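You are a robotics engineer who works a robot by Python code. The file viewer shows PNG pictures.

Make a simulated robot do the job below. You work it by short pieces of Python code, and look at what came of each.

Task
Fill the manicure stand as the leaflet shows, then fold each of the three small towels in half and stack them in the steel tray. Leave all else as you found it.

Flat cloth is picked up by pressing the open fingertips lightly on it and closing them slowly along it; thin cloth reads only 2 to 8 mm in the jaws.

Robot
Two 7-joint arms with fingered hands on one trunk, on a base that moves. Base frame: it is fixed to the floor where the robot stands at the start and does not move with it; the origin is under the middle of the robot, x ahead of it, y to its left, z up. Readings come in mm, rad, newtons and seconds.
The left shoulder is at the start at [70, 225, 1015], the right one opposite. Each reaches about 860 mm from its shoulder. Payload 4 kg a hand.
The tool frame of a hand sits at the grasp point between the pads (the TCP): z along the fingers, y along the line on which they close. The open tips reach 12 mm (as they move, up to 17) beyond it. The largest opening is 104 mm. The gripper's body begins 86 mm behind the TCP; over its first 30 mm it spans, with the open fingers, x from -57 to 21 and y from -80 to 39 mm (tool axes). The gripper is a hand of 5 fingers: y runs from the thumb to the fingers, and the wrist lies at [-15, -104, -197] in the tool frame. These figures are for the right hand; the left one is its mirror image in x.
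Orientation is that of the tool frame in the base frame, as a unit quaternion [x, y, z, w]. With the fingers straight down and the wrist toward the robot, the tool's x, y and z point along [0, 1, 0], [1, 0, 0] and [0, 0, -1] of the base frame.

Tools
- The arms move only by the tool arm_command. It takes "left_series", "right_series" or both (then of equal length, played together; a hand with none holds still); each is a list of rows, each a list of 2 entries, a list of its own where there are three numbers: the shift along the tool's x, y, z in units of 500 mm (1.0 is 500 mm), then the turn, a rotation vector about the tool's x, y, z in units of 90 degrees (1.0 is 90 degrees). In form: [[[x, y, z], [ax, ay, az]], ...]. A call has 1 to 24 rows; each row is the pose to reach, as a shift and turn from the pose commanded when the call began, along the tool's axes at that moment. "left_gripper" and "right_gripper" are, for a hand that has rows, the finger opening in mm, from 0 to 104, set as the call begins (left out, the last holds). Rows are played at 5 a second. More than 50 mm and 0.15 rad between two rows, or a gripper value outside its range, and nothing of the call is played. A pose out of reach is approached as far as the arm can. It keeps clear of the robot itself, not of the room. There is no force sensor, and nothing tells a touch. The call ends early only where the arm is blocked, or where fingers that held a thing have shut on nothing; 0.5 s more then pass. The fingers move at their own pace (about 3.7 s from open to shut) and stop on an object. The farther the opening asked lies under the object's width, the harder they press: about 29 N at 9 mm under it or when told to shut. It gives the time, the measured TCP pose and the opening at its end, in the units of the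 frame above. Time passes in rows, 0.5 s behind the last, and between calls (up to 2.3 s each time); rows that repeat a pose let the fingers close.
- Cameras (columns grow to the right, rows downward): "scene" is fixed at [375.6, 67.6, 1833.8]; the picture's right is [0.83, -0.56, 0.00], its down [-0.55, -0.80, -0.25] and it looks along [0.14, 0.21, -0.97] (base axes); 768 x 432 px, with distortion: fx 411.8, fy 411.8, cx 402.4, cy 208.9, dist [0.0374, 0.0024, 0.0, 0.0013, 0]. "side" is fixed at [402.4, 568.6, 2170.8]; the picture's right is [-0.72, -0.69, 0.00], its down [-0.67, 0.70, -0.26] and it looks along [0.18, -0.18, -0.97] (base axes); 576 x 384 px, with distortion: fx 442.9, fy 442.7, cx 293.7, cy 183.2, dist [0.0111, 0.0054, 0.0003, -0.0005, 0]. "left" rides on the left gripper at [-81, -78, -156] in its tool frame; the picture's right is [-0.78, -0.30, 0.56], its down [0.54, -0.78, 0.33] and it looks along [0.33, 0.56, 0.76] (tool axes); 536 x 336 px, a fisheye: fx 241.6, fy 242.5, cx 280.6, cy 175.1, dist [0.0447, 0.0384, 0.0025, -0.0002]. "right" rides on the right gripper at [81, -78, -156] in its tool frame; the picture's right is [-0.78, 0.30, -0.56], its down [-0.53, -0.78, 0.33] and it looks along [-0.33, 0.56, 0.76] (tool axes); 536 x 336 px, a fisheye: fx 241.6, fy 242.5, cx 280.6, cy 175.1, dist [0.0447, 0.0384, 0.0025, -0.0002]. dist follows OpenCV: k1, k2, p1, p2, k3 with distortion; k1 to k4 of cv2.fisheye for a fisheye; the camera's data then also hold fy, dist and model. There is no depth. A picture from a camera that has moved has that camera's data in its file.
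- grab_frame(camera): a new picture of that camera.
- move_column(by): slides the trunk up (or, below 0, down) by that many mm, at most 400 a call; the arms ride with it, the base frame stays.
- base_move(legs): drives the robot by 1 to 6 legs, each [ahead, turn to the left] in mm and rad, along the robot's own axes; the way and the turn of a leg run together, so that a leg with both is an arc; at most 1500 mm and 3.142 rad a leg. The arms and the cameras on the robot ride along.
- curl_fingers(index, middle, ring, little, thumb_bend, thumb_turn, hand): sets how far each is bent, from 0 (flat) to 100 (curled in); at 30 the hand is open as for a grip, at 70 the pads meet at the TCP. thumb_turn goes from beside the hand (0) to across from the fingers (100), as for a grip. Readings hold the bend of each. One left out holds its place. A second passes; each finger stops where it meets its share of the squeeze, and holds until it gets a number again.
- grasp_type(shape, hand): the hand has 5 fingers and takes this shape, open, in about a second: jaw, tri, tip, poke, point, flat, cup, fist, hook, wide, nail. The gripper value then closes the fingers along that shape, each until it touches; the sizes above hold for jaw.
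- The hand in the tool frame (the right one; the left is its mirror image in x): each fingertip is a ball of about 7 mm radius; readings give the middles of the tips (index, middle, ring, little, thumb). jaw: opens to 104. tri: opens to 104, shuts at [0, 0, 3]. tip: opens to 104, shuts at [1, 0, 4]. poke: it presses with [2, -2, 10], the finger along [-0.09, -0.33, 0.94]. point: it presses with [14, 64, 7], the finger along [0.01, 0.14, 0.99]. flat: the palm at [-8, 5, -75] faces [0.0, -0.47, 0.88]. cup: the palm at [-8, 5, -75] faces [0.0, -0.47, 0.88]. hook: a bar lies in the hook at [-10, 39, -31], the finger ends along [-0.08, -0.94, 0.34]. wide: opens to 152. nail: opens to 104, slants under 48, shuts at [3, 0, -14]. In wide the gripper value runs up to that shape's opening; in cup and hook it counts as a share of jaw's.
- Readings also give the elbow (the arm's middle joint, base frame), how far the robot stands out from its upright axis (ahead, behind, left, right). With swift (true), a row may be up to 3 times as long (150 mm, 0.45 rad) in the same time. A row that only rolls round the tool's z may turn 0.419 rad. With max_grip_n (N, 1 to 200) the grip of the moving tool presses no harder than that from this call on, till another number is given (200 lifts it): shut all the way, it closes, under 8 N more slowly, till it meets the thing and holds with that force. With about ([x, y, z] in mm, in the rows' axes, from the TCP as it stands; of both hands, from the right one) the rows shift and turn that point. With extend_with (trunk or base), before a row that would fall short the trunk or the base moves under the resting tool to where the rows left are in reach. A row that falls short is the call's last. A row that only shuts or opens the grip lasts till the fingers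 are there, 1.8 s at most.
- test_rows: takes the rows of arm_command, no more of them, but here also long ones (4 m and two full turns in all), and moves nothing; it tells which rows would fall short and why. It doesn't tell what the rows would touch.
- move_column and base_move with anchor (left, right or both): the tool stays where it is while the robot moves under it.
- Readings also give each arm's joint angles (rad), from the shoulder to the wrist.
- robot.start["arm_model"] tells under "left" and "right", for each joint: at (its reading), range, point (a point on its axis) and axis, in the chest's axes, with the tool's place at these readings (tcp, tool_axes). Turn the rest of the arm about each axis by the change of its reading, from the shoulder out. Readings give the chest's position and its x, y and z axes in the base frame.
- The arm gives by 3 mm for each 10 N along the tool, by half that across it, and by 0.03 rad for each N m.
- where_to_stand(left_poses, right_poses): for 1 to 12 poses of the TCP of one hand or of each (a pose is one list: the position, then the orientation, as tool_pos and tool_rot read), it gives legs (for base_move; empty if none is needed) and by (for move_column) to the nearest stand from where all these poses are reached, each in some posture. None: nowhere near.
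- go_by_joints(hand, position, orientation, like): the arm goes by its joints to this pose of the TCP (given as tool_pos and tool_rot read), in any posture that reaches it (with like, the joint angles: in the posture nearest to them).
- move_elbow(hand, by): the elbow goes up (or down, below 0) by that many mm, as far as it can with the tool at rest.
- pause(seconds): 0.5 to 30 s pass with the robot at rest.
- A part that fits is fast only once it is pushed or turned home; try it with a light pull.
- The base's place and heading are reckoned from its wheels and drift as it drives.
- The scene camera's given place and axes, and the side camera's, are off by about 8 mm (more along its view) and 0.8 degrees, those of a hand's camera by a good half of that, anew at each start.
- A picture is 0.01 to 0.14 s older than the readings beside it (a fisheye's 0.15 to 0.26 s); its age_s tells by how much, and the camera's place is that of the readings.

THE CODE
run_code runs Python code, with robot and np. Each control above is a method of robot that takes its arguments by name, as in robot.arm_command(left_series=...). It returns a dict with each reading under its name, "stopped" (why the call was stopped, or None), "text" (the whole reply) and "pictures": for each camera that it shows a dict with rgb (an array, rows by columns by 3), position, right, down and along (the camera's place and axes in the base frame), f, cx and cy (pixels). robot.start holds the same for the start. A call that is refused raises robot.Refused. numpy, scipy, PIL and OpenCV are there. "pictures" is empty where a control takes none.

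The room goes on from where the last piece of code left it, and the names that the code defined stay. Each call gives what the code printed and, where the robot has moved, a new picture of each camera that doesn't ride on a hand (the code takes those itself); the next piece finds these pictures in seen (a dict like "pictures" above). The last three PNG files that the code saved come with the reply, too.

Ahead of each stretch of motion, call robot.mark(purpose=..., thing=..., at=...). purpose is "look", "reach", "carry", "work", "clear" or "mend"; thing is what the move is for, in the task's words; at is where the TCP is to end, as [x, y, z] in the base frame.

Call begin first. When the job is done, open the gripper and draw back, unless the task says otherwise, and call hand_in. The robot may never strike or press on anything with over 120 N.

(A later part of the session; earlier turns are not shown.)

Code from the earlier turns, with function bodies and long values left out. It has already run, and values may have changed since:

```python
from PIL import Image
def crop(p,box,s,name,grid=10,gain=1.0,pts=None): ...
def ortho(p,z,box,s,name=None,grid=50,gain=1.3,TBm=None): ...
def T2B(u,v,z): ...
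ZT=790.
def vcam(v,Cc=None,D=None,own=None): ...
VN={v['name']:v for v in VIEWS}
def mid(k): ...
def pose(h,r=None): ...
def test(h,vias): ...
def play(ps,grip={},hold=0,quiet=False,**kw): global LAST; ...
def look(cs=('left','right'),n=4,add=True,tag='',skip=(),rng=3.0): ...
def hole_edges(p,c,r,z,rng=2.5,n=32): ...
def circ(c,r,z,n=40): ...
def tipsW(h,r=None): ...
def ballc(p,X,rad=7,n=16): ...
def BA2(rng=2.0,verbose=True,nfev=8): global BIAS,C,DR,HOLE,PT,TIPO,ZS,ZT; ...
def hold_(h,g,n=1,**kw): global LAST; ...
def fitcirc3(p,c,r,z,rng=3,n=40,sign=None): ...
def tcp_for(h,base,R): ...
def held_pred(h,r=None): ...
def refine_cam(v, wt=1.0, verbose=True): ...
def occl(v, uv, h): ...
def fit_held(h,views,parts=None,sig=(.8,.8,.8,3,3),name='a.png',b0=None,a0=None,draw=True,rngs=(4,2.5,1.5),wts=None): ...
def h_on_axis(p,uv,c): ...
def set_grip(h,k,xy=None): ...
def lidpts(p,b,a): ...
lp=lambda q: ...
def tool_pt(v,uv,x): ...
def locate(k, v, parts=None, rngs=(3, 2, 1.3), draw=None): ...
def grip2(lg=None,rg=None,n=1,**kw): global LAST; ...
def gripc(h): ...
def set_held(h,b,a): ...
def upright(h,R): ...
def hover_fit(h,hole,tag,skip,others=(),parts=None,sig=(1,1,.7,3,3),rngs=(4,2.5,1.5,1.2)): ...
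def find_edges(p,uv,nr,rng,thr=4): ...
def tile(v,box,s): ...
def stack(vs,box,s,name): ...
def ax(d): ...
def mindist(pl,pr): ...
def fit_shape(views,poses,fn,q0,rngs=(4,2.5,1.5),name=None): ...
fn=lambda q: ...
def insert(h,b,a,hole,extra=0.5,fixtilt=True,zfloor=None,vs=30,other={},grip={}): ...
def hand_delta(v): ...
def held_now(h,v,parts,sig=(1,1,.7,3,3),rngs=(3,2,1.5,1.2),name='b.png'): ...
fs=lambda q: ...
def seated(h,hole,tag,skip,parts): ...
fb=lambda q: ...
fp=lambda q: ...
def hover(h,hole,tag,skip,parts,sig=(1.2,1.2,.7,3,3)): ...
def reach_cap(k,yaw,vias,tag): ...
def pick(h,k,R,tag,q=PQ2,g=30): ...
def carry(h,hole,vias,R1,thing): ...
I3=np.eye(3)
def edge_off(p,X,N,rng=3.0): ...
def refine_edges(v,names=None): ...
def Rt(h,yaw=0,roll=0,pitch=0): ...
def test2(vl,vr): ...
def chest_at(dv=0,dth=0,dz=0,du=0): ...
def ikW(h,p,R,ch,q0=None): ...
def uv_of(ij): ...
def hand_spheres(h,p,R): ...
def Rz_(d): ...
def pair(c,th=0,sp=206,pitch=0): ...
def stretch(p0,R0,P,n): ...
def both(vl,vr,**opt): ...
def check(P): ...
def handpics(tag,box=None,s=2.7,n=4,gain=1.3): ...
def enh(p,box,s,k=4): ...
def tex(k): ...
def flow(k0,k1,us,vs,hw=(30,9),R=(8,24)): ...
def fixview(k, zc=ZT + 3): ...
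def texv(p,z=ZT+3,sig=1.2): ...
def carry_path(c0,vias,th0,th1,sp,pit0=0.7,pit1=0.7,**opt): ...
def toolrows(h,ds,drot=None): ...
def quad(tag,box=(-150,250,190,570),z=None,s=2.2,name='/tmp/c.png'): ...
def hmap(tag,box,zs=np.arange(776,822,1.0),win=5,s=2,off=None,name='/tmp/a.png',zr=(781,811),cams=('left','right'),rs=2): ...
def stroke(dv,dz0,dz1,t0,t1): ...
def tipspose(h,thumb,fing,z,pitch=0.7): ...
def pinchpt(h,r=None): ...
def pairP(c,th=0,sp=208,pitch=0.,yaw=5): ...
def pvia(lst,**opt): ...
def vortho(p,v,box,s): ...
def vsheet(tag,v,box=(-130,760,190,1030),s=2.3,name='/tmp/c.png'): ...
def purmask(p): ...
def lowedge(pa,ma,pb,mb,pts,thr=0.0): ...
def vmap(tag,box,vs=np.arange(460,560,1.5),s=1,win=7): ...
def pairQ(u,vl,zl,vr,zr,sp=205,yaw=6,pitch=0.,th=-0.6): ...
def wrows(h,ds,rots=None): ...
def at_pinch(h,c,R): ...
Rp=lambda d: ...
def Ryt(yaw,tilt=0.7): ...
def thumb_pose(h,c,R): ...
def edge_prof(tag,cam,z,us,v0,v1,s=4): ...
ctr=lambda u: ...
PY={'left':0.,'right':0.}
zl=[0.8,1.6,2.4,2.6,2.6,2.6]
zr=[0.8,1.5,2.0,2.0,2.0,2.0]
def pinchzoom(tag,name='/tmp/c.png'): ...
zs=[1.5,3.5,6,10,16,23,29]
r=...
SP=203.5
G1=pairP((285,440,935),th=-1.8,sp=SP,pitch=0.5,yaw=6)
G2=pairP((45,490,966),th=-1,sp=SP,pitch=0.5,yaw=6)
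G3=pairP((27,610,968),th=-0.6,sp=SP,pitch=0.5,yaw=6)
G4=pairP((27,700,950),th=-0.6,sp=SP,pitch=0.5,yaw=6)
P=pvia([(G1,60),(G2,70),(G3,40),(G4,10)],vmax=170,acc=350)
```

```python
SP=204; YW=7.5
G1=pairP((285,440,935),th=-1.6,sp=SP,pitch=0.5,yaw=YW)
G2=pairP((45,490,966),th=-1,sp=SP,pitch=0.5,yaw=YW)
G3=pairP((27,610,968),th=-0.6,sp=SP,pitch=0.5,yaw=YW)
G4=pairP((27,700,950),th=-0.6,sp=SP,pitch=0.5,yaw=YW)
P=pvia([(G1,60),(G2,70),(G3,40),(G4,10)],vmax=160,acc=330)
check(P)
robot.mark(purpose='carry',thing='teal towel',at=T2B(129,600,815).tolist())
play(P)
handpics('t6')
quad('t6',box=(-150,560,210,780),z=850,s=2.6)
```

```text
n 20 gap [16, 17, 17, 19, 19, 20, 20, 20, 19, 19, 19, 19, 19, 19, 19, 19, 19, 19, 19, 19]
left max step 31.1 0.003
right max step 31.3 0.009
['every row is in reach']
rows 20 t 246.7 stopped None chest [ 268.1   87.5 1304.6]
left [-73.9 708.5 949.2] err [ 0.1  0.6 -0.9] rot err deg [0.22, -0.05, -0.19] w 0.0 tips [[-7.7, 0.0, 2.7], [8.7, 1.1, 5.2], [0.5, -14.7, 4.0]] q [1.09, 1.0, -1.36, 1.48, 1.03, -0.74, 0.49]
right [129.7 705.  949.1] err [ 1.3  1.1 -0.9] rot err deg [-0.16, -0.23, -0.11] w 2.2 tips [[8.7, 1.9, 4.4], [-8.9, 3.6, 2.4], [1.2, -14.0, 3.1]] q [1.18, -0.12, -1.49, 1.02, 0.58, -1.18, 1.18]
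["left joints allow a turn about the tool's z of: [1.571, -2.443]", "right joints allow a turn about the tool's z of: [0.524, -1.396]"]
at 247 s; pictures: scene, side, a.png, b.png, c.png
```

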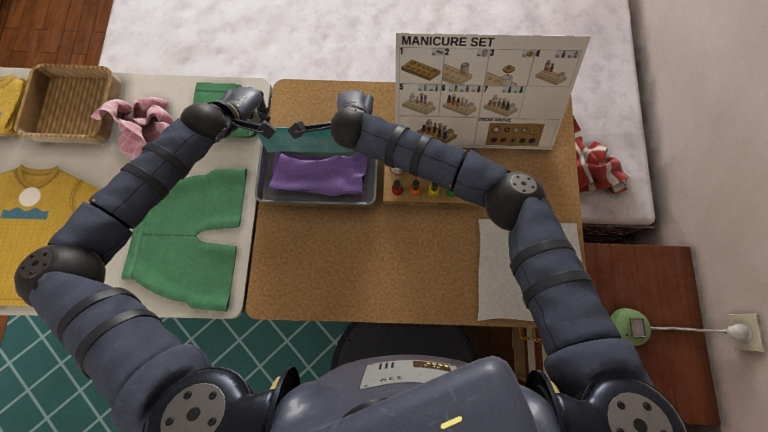

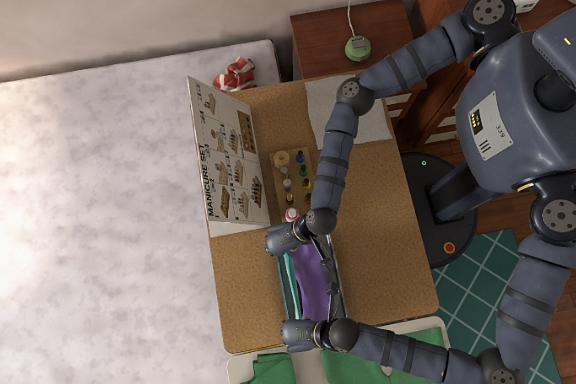

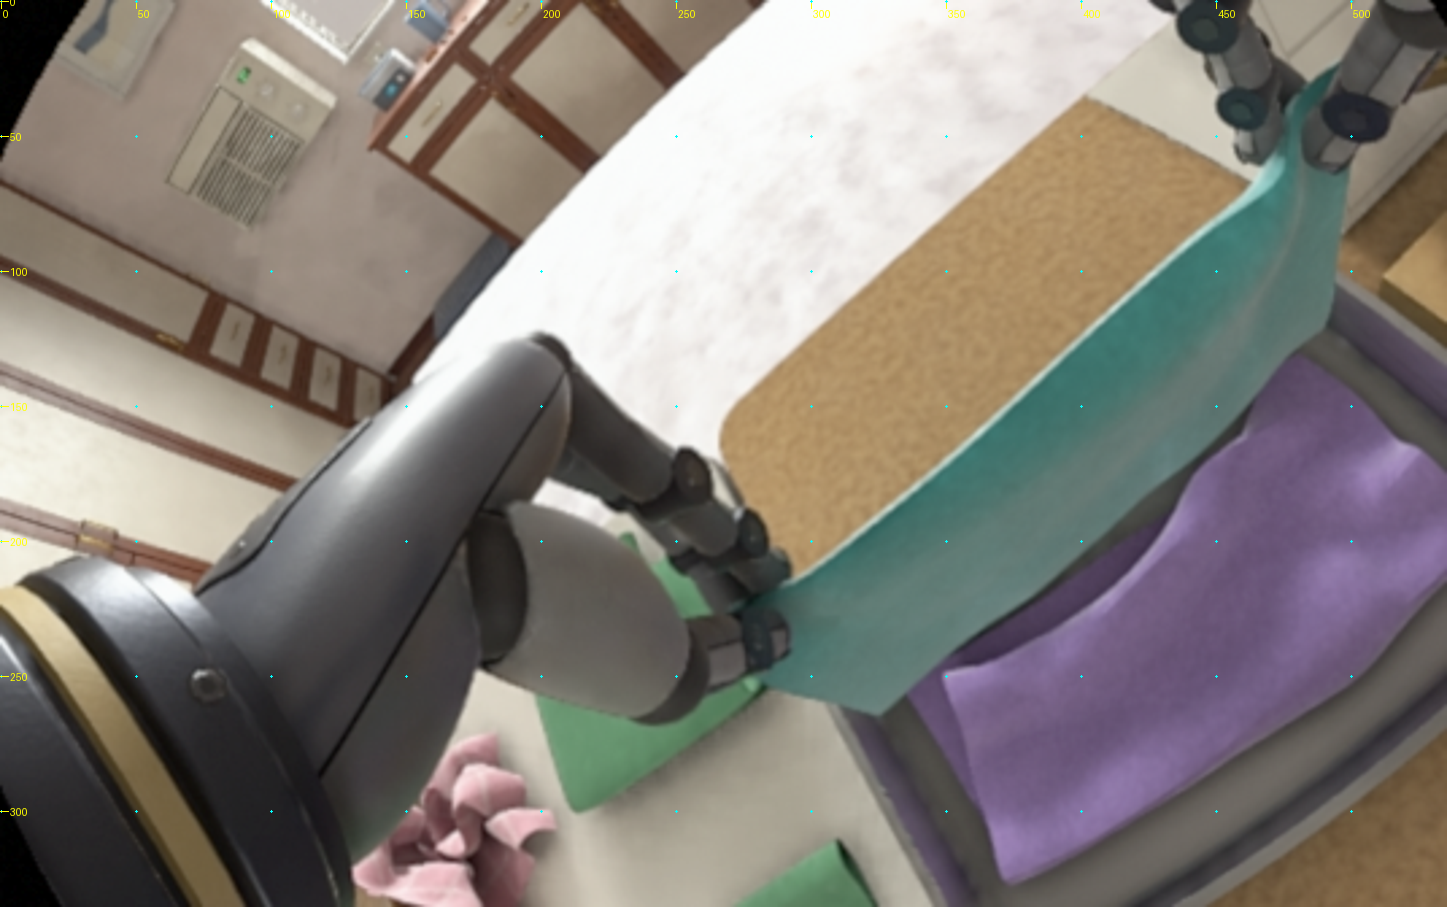

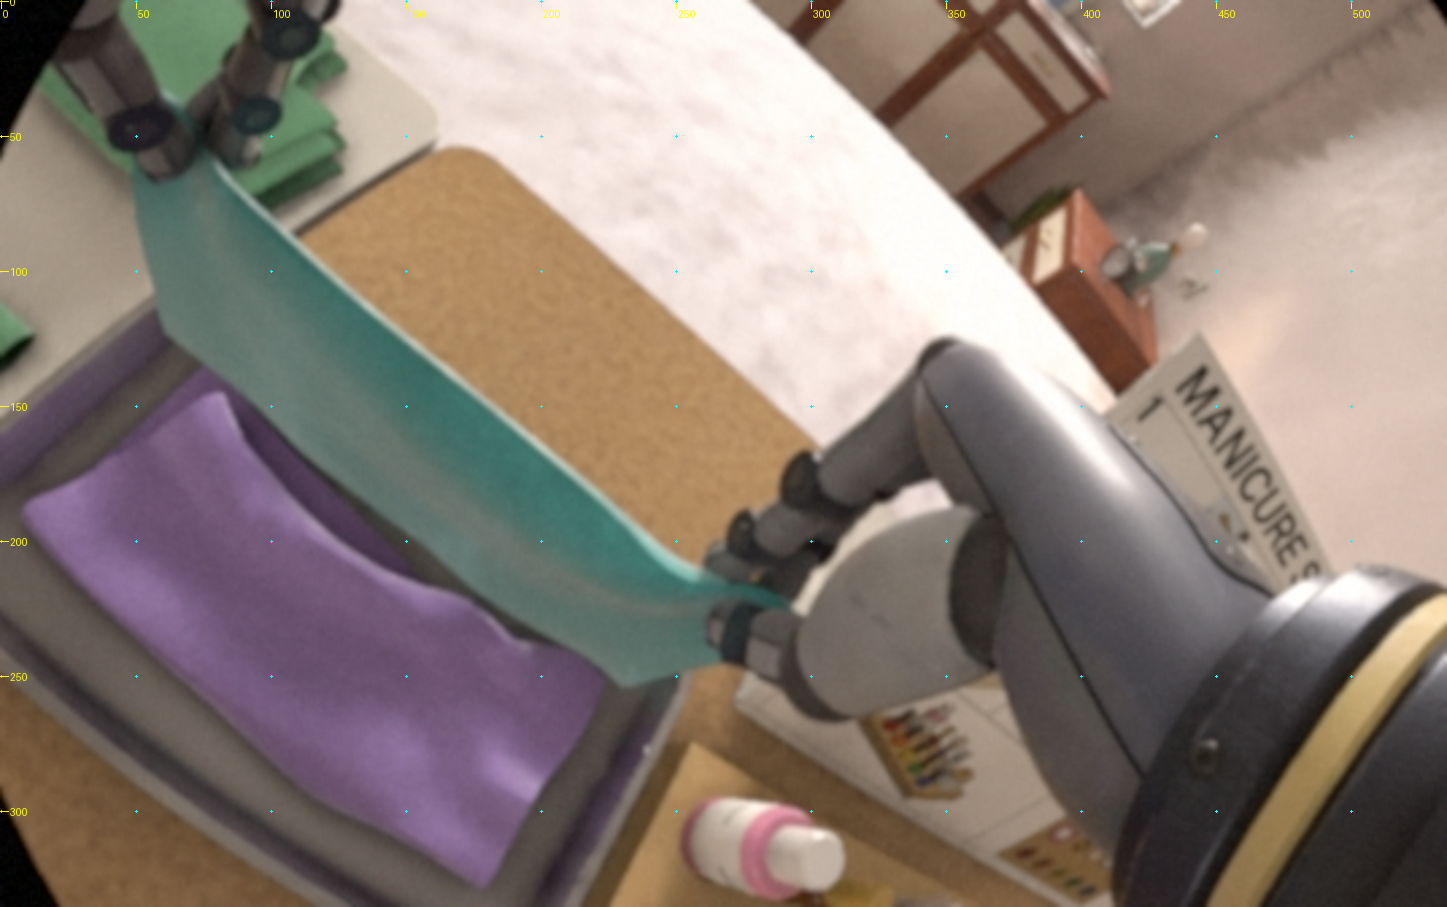

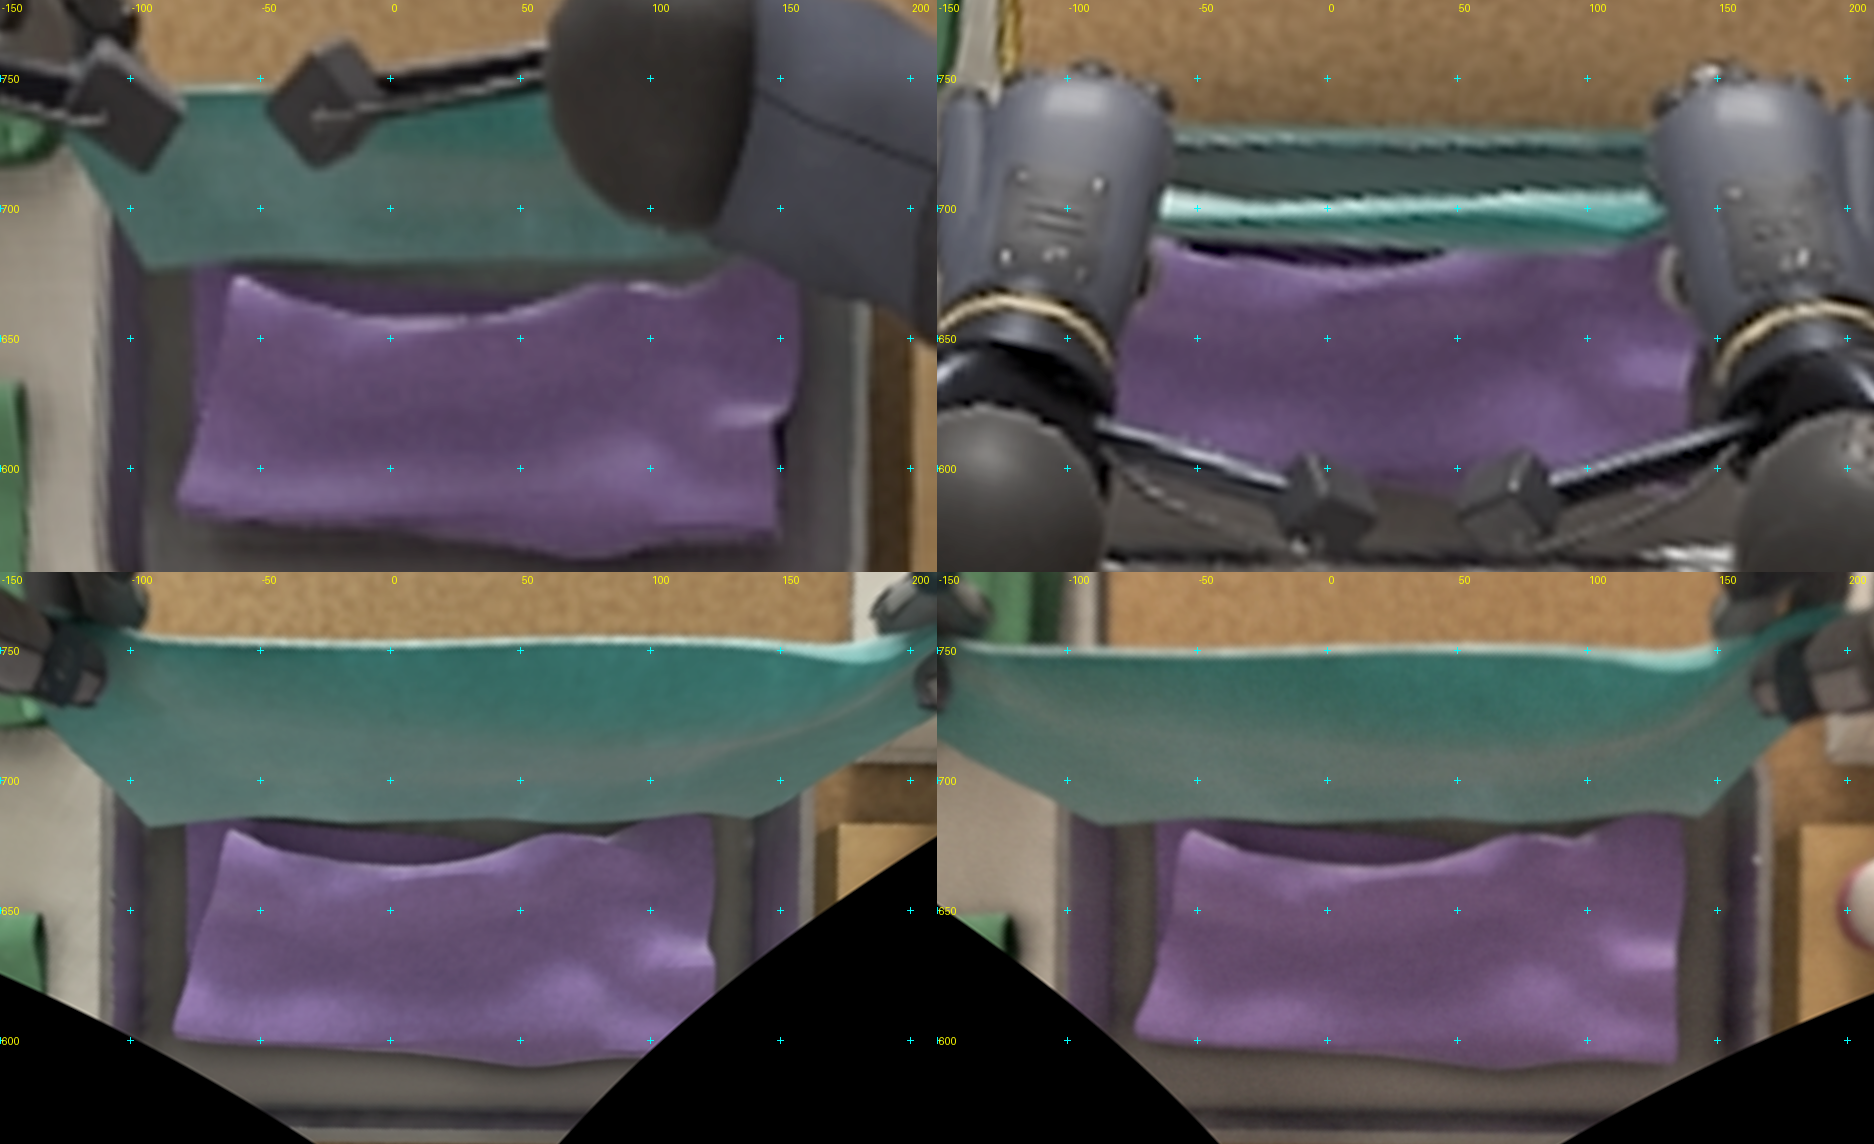

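```python
for h in ('left','right'):
    c,y=pinchpt(h); print(h,c,y)
kw=dict(th=-0.6,sp=204.5,pitch=0.5,yaw=YW)
G1=pairP((26.5,706,924),**kw)
G2=pairP((26.5,644,867),**kw)
G3=pairP((26.5,597,822),**kw)
G4=pairP((26.5,590,813),**kw)
P=pvia([(G1,12),(G2,30),(G3,8),(G4,5)],vmax=85,acc=300,vend=35,dend=15)
check(P)
for a,b in zip(P['left'],P['right']): print(a[0],b[0])
robot.mark(purpose='carry',thing='teal towel',at=T2B(*G4['right'][0]).tolist())
play(P)
handpics('t7')
quad('t7',box=(-150,530,210,750),z=808,s=2.6)
```

```text
left [-75.  701.5 946.1] -7.074999999999999
right [130.4 699.4 946.1] -5.625
n 14 gap [19, 19, 19, 19, 19, 19, 19, 19, 19, 19, 19, 19, 19, 19]
left max step 15.9 0.003
right max step 15.9 0.003
['every row is in reach']
[-74.2 709.9 942.2] [129.3 706.4 942.1]
[-74.6 711.6 927.5] [128.4 707.7 927.3]
[-74.8 703.9 915. ] [128.1 699.9 914.8]
[-74.8 692.2 904.2] [128.1 688.2 904.1]
[-74.8 680.5 893.4] [128.1 676.5 893.3]
[-74.8 668.8 882.6] [128.1 664.8 882.5]
[-74.8 657.1 871.8] [128.1 653.1 871.7]
[-74.8 645.5 860.9] [128.1 641.6 860.9]
[-74.8 634.  850. ] [128.1 630.  849.9]
[-74.8 622.5 839. ] [128.1 618.5 838.9]
[-74.8 611.4 828.3] [128.1 607.4 828.3]
[-74.8 605.5 822.4] [128.1 601.6 822.3]
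[-74.8 601.2 817.4] [128.1 597.3 817.4]
[-74.8 597.8 813.1] [128.1 593.9 813. ]
rows 14 t 250.5 stopped None chest [ 268.    86.8 1304.2]
left [-74.4 597.2 814.6] err [ 0.4 -0.6  1.5] rot err deg [-0.03, 0.0, 0.17] w 0.0 tips [[-7.7, 0.0, 2.7], [8.7, 1.1, 5.2], [0.5, -14.7, 4.0]] q [0.7, 1.08, -1.36, 1.62, 0.51, -0.52, 0.92]
right [126.7 593.9 814.2] err [-1.4 -0.1  1.2] rot err deg [-0.01, 0.32, -0.22] w 2.2 tips [[8.7, 1.9, 4.4], [-8.9, 3.6, 2.4], [0.1, -12.7, 2.6]] q [0.88, -0.09, -1.62, 1.16, 0.25, -1.18, 1.45]
["left joints allow a turn about the tool's z of: [0.175, -3.142]", "right joints allow a turn about the tool's z of: [0.349, -1.047]"]
at 251 s; pictures: scene, side, a.png, b.png, c.png
```

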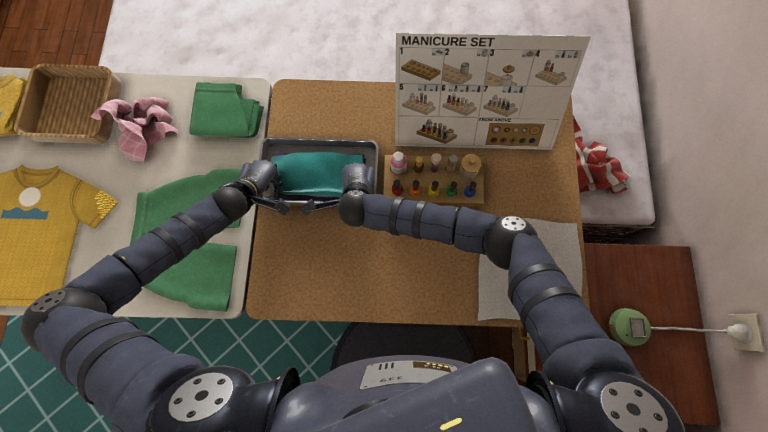

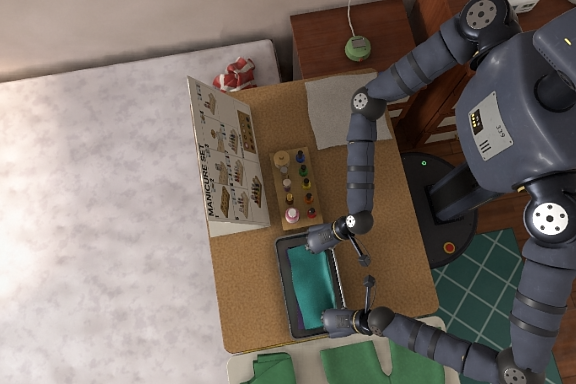

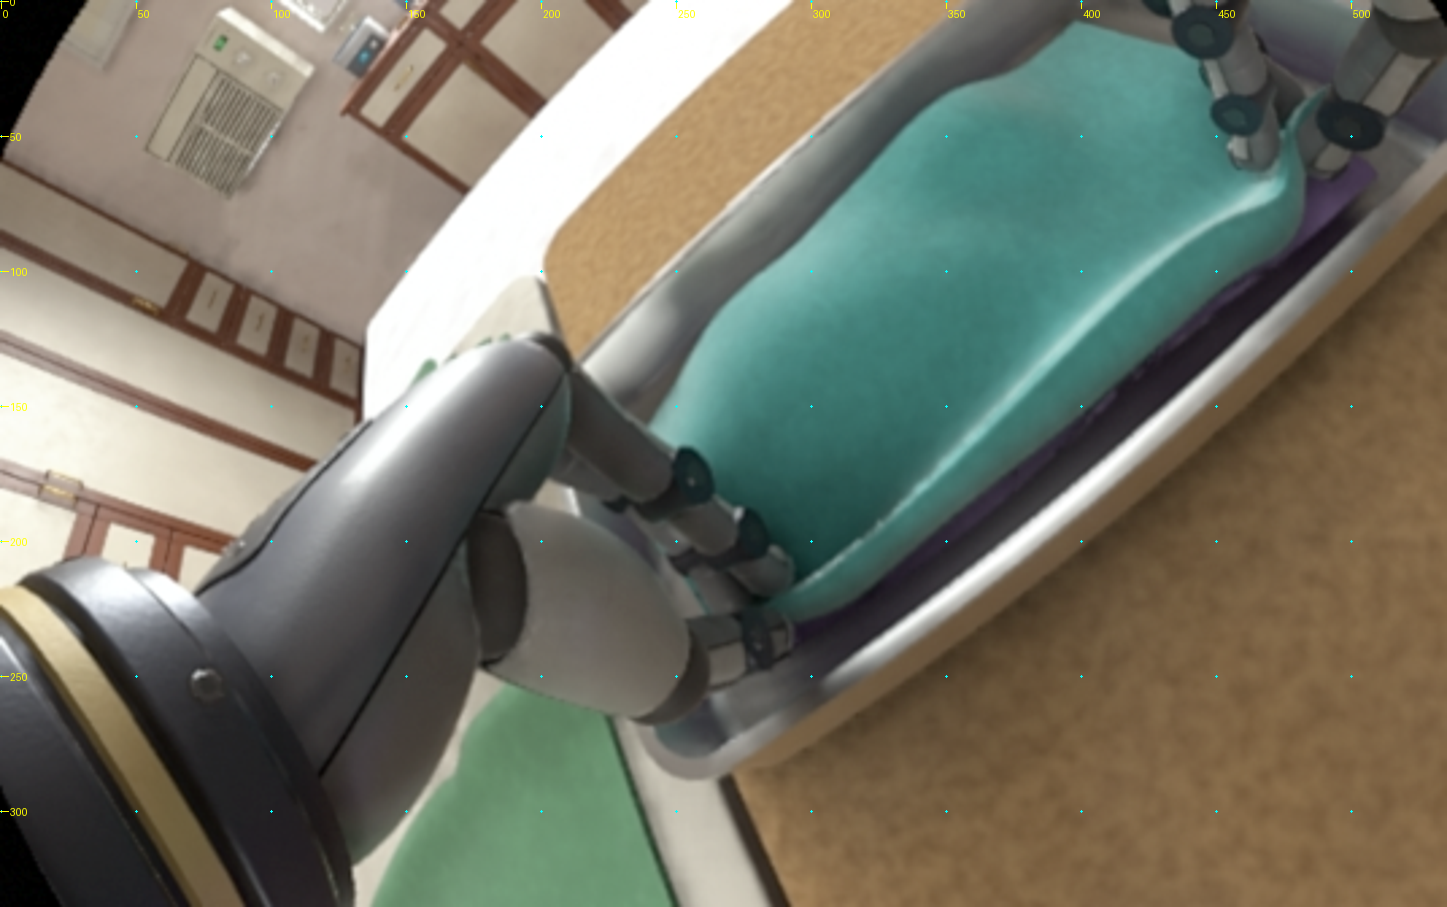

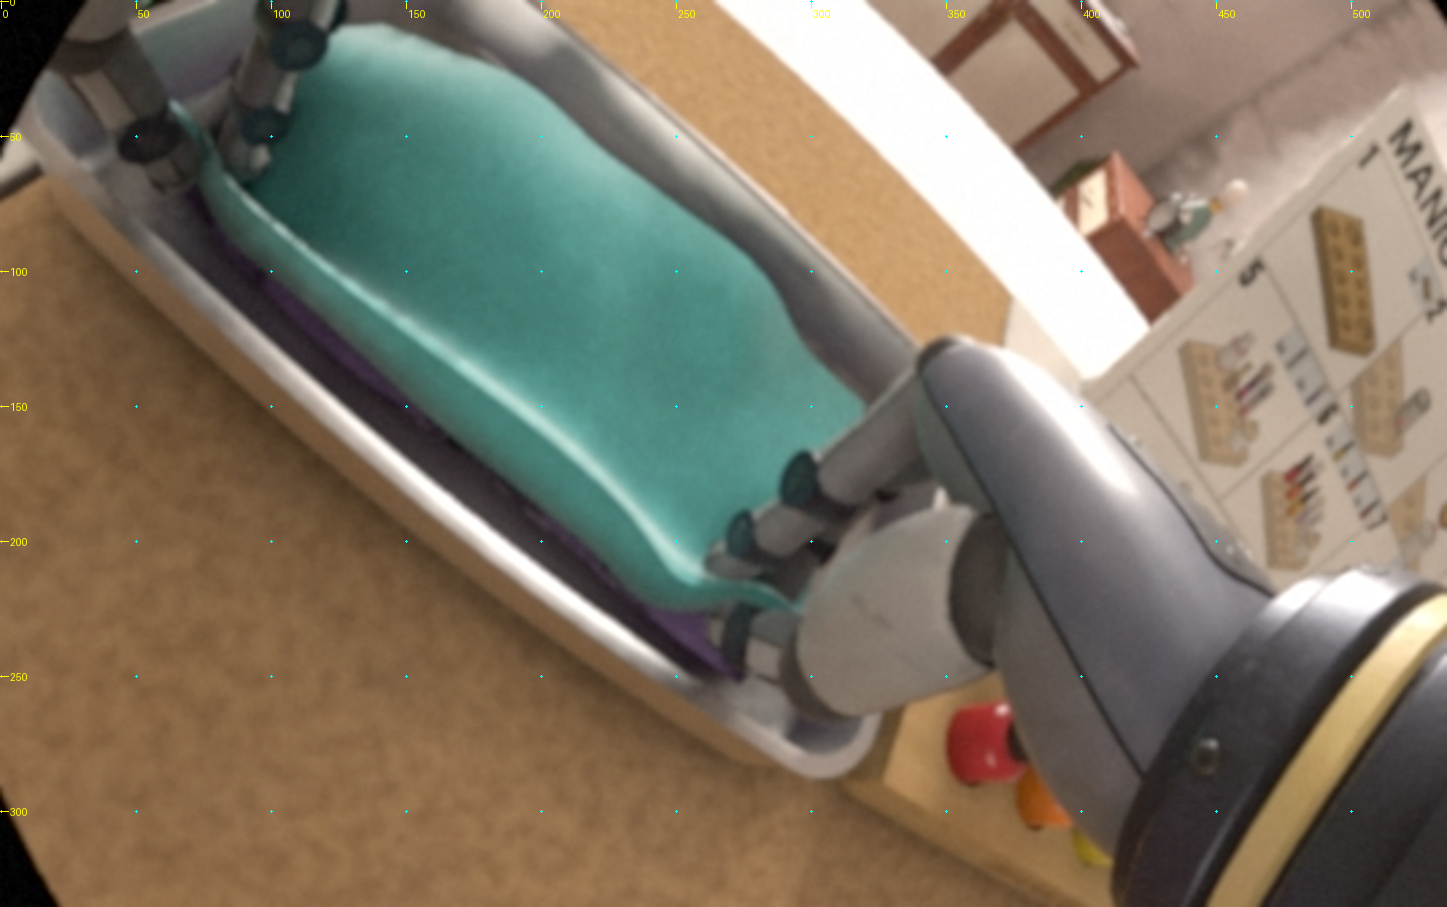

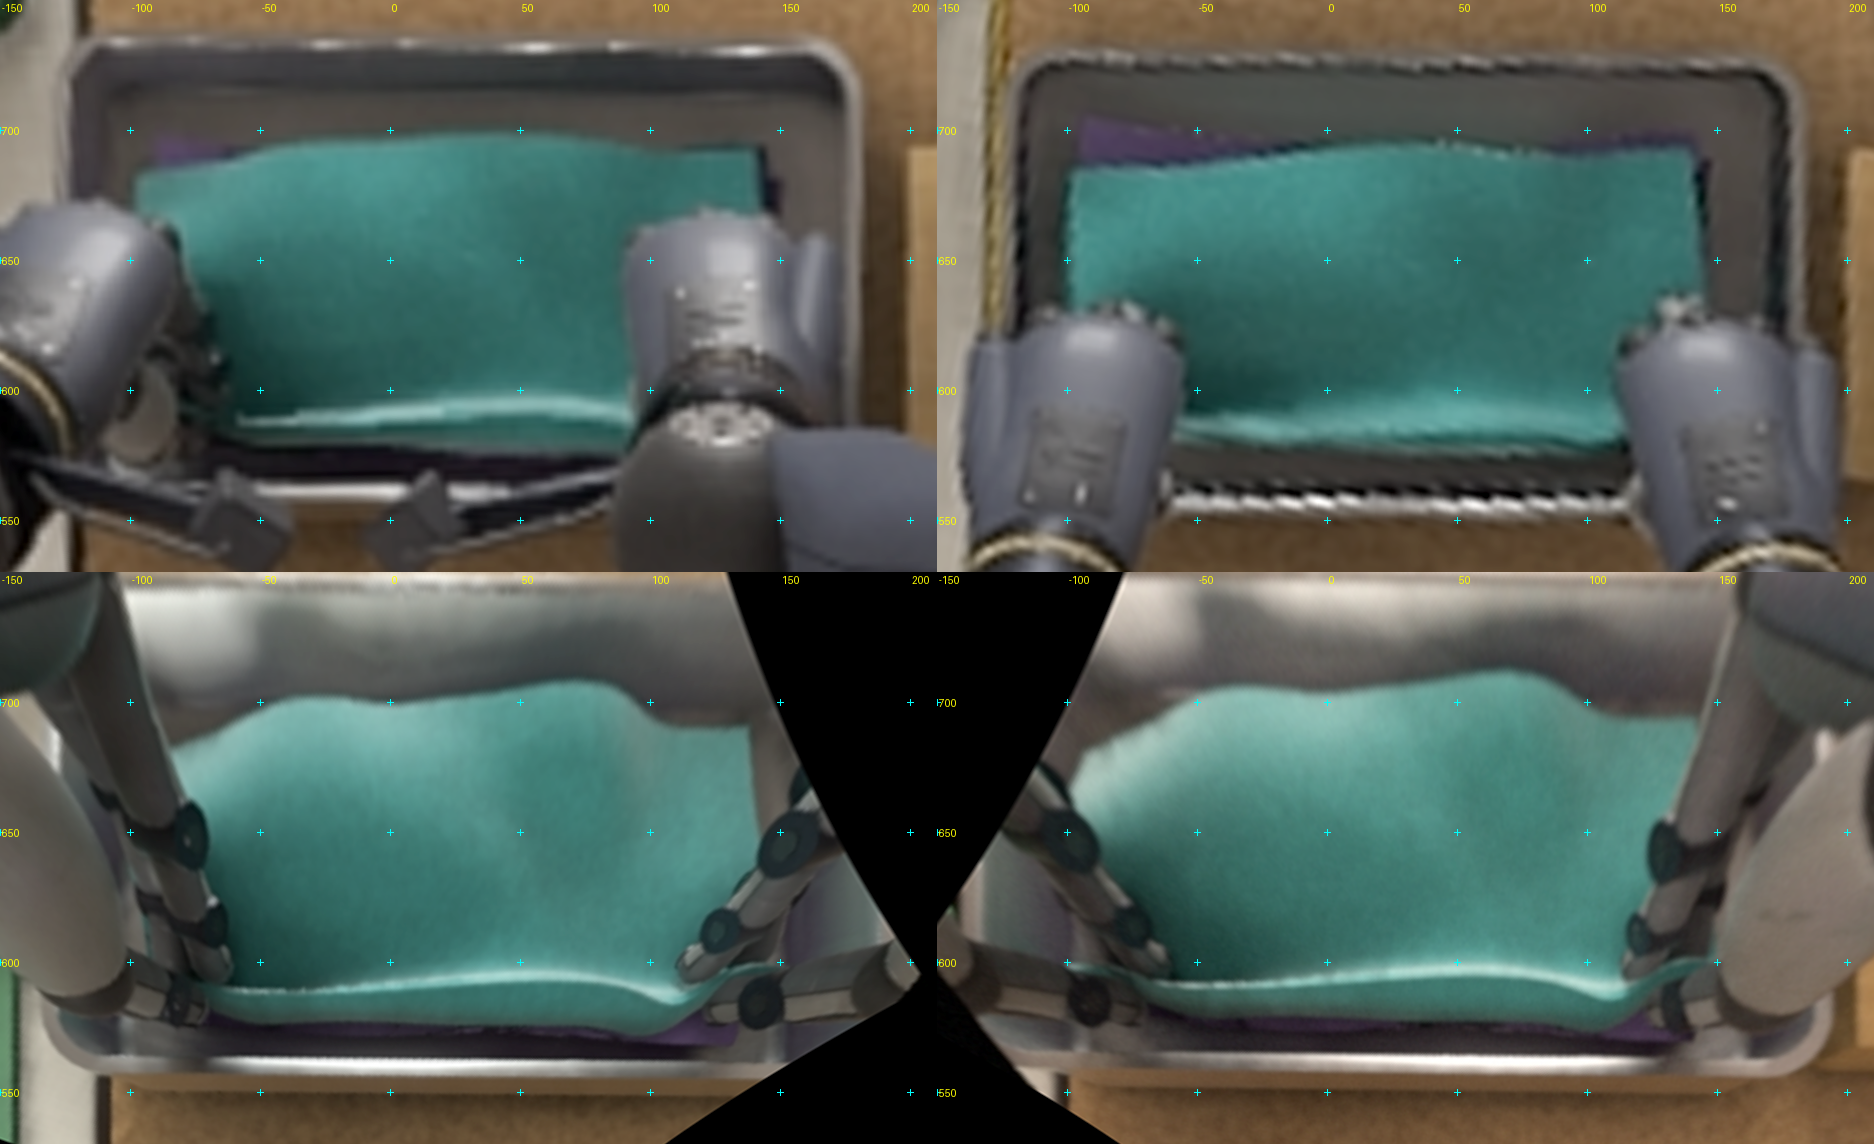

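```python
robot.mark(purpose='clear',thing='teal towel',at=T2B(128,582,850).tolist())
ds=[(0,-2.5,0),(0,-5,0.5),(0,-7,3),(0,-8,10),(0,-9,22),(0,-11,36)]
r=robot.arm_command(left_series=wrows('left',ds),right_series=wrows('right',ds),left_gripper=52,right_gripper=52); LAST=r
for h in ('left','right'): print(r['time'],r['stopped'],pose(h)[0],r[h+'_width'],[r[h+'_fingertips'][i] for i in (0,1,4)])
handpics('t8')
quad('t8',box=(-150,530,210,750),z=812,s=2.6)
```

```text
252.3 None [-75.  585.7 849.8] 53.0 [[-9.0, 32.8, 3.6], [8.1, 33.2, 4.1], [-0.5, -34.7, 2.0]]
252.3 None [127.5 582.8 848.8] 53.3 [[8.4, 33.0, 3.8], [-7.8, 33.6, 3.6], [-0.2, -35.3, 2.7]]
at 252 s; pictures: scene, side, a.png, b.png, c.png
```

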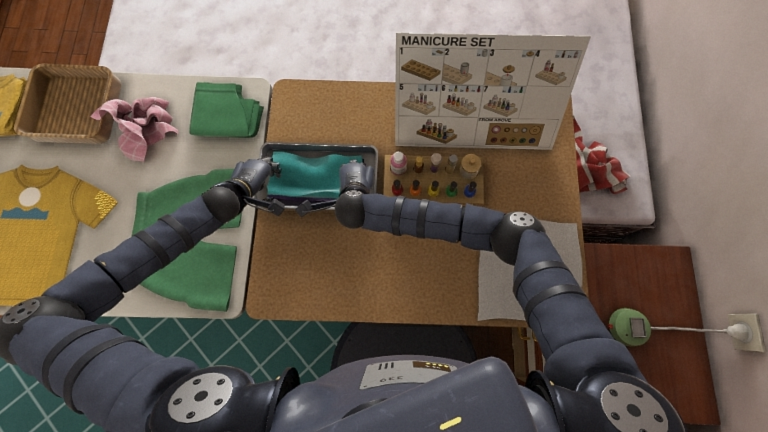

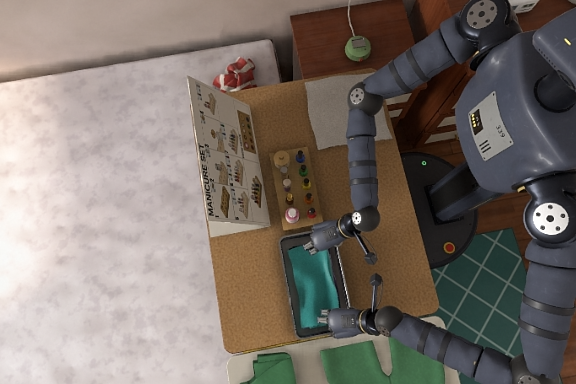

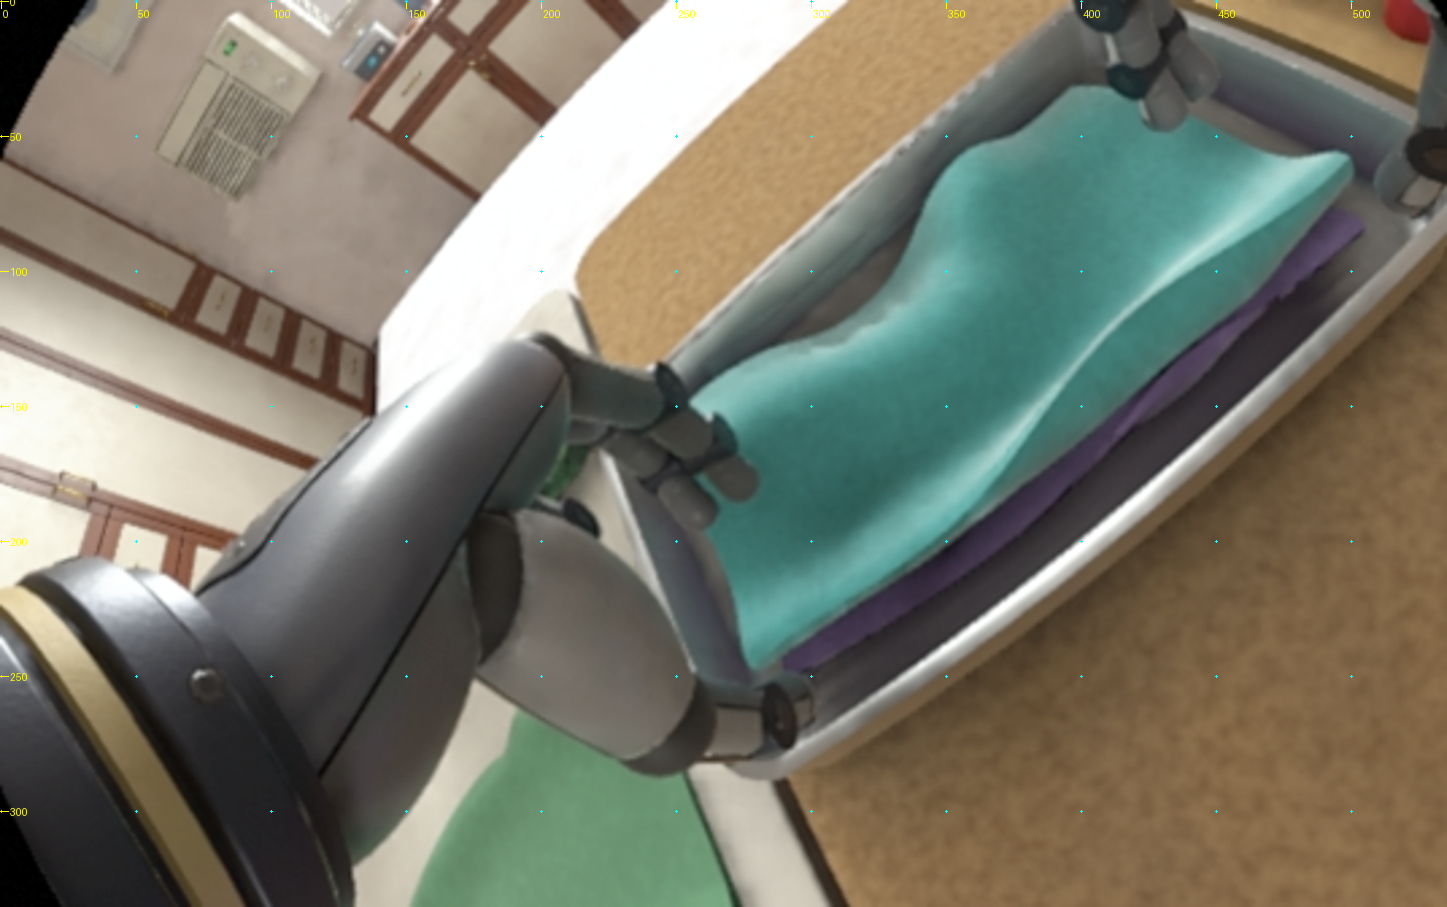

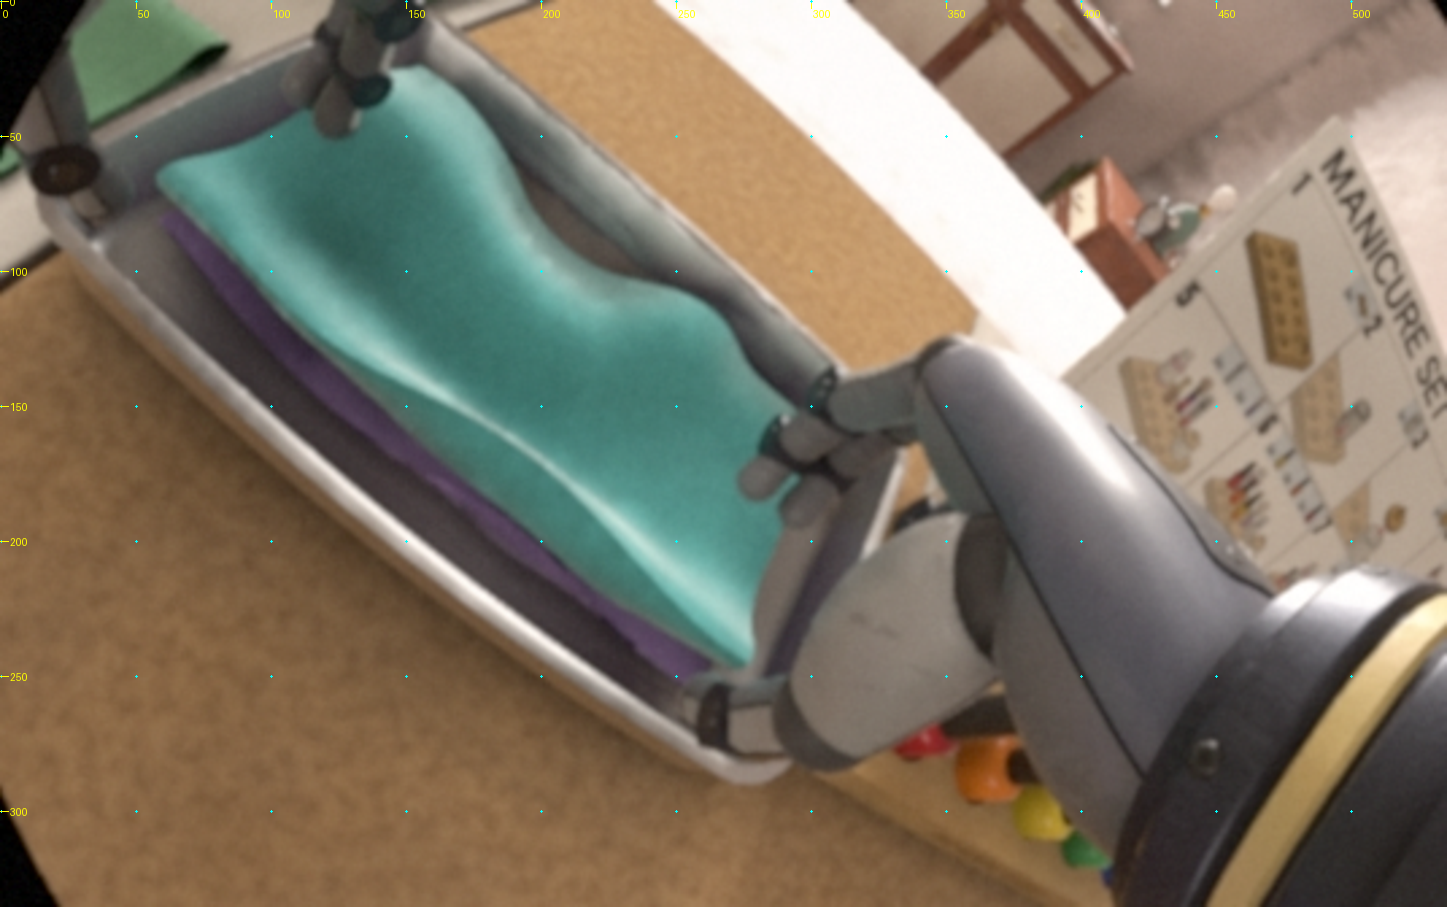

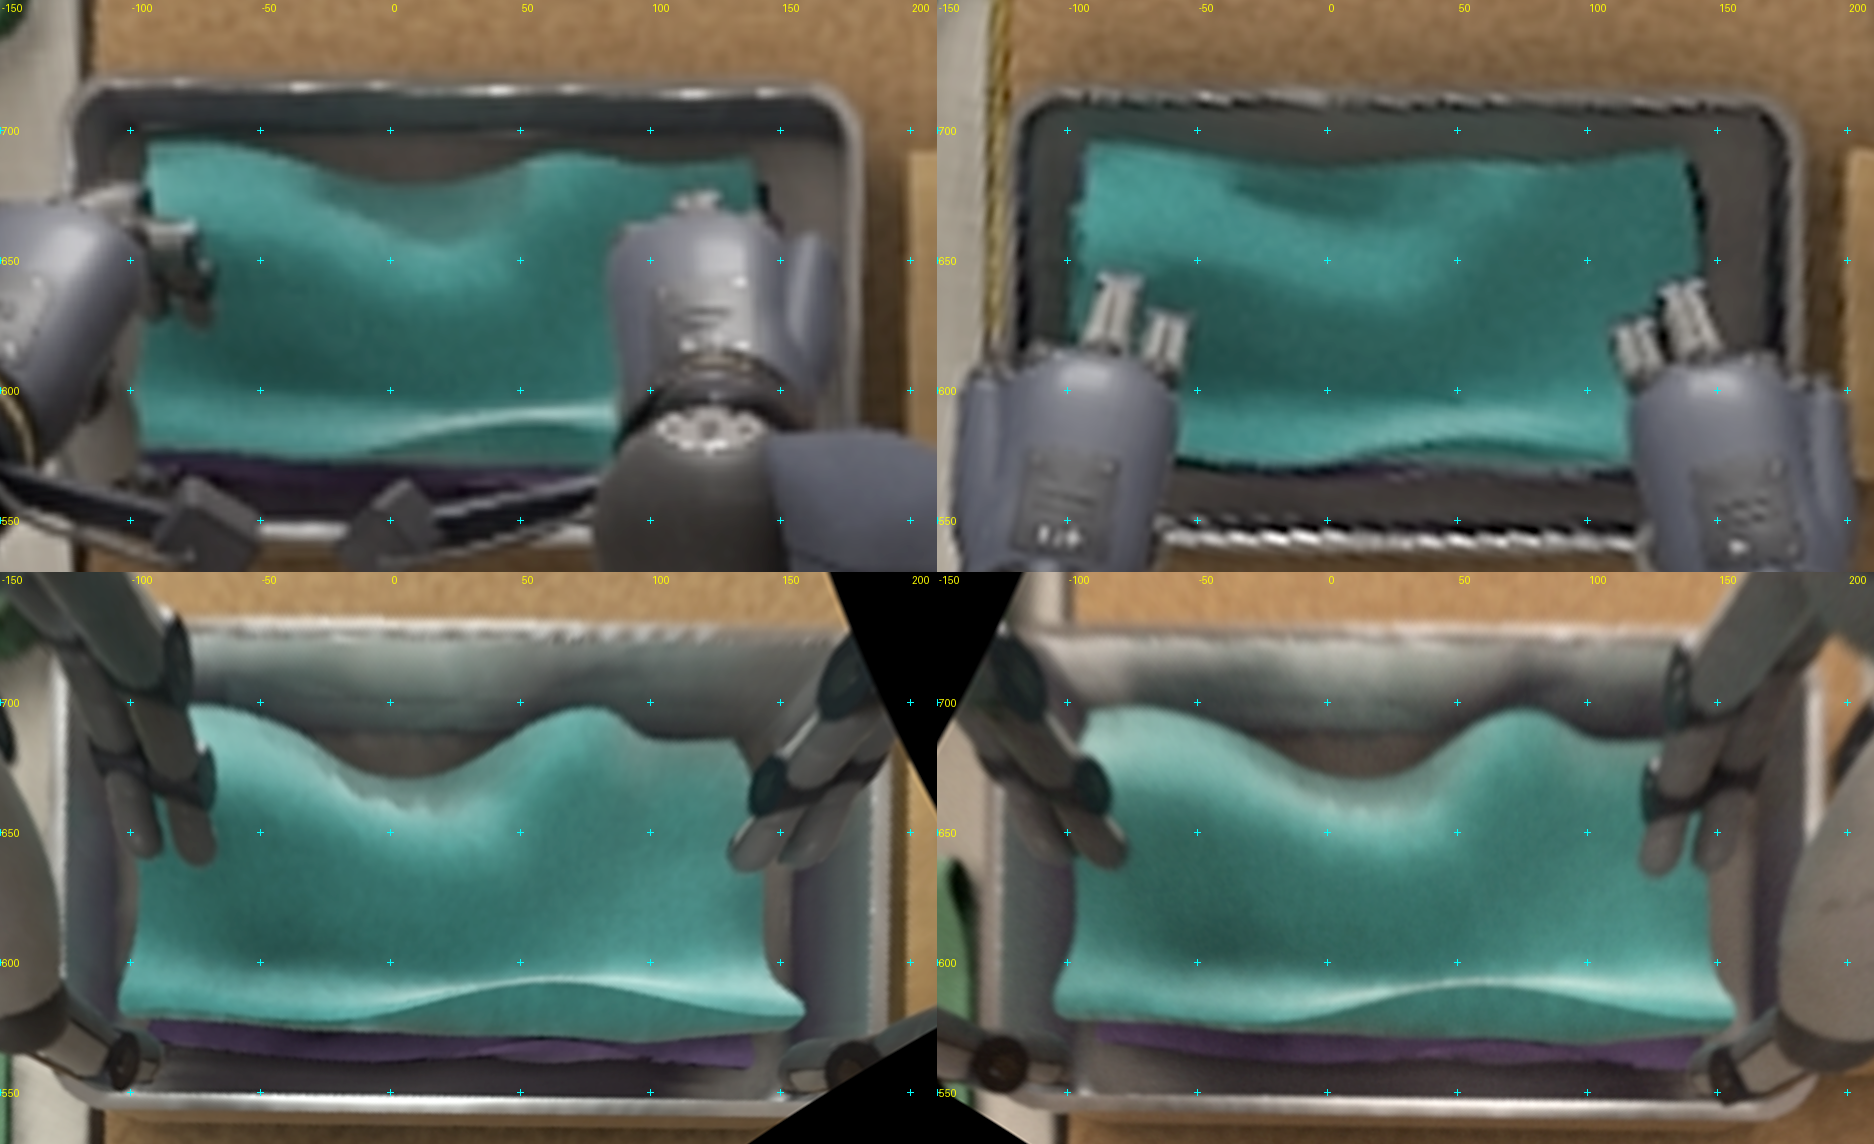

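```python
handpics('t8',n=10)
f,H,c1=hmap('t8',(-120,540,170,720),zs=np.arange(780,850,1.0),win=4,s=2,zr=(790,840),rs=2)
for u in (-80,-50,0,50,100,130):
    print(u,[ (v,round(f(u,v))) if np.isfinite(f(u,v)) else (v,None) for v in range(575,695,10)])
look(['scene','side'],n=10,add=False,tag='t8')
ims=[ortho(vcam(VN[k+'t8']),812,b,6,None,50,1.5,TBm=I3) for k in ('scene','side') for b in ((-130,620,-30,720),(90,620,190,720))]
S=Image.new('RGB',(1200,1200))
for i,im in enumerate(ims): S.paste(im,((i%2)*600,(i//2)*600))
S.save('/tmp/b.png')
PY={'left':0.,'right':0.}
G=pairP((568.4,404.3,816),th=-2.2,sp=206,pitch=0.7,yaw=7)
G1=pairP((45,490,858),th=-1.2,sp=206,pitch=0.7,yaw=7.5)
G2=pairP((470,418,848),th=-2.2,sp=206,pitch=0.7,yaw=7)
P=pvia([(G1,70),(G2,60),(G,20)],vmax=235)
check(P)
for a,b in zip(P['left'],P['right']): print(a[0],b[0])
```

```text
-80 [(575, 790), (585, 826), (595, 811), (605, 806), (615, 806), (625, 847), (635, None), (645, None), (655, None), (665, None), (675, None), (685, None)]
-50 [(575, 831), (585, 814), (595, 804), (605, 806), (615, 789), (625, 780), (635, None), (645, 849), (655, 845), (665, 832), (675, 822), (685, 816)]
0 [(575, 792), (585, 808), (595, 795), (605, 802), (615, 780), (625, 812), (635, 830), (645, 823), (655, 811), (665, 840), (675, 805), (685, 798)]
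50 [(575, 849), (585, 841), (595, 822), (605, 782), (615, 780), (625, 805), (635, 804), (645, 809), (655, 808), (665, 808), (675, None), (685, 808)]
100 [(575, 831), (585, 826), (595, 815), (605, 802), (615, 798), (625, 802), (635, None), (645, 846), (655, 839), (665, 826), (675, 818), (685, 809)]
130 [(575, 830), (585, 822), (595, 807), (605, 789), (615, 780), (625, 842), (635, 840), (645, 810), (655, None), (665, None), (675, None), (685, None)]
n 16 gap [19, 20, 20, 21, 21, 21, 21, 21, 21, 21, 21, 20, 20, 20, 21, 21]
left max step 45.9 0.005
right max step 46.0 0.003
["left hand would fall short: row 15, 16 (row 15: the arm would meet the robot's body; short by 10.0 mm and 0.0 rad; the last pose is in reach with the trunk moved by -50.0 mm; with extend_with the robot looks for a place from which the rows are in reach)"]
[-72.9 574.5 850.8] [129.9 571.5 849.9]
[-66.4 544.8 853.3] [137.2 541.9 852.7]
[-48.5 511.6 855.8] [155.9 508.  855.5]
[-19.5 490.  856.7] [185.6 485.6 856.7]
[ 20.9 479.1 856.1] [226.4 474.2 856.2]
[ 66.2 471.6 855.1] [271.7 466.4 855.1]
[111.5 464.2 854. ] [317.  458.5 854. ]
[156.8 456.7 852.9] [362.3 450.6 853. ]
[202.1 449.2 851.9] [407.6 442.8 851.9]
[247.4 441.7 850.8] [452.9 434.9 850.8]
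[292.7 434.2 849.8] [498.2 427.  849.8]
[337.9 426.9 847.6] [543.5 419.3 847.6]
[382.8 420.  840.6] [588.4 412.2 840.7]
[425.8 413.8 828.9] [631.5 405.9 828.9]
[454.6 409.8 819.5] [660.4 401.9 819.5]
[465.5 408.3 816. ] [671.3 400.3 816. ]
at 252 s; pictures: scene, side, a.png, b.png
```

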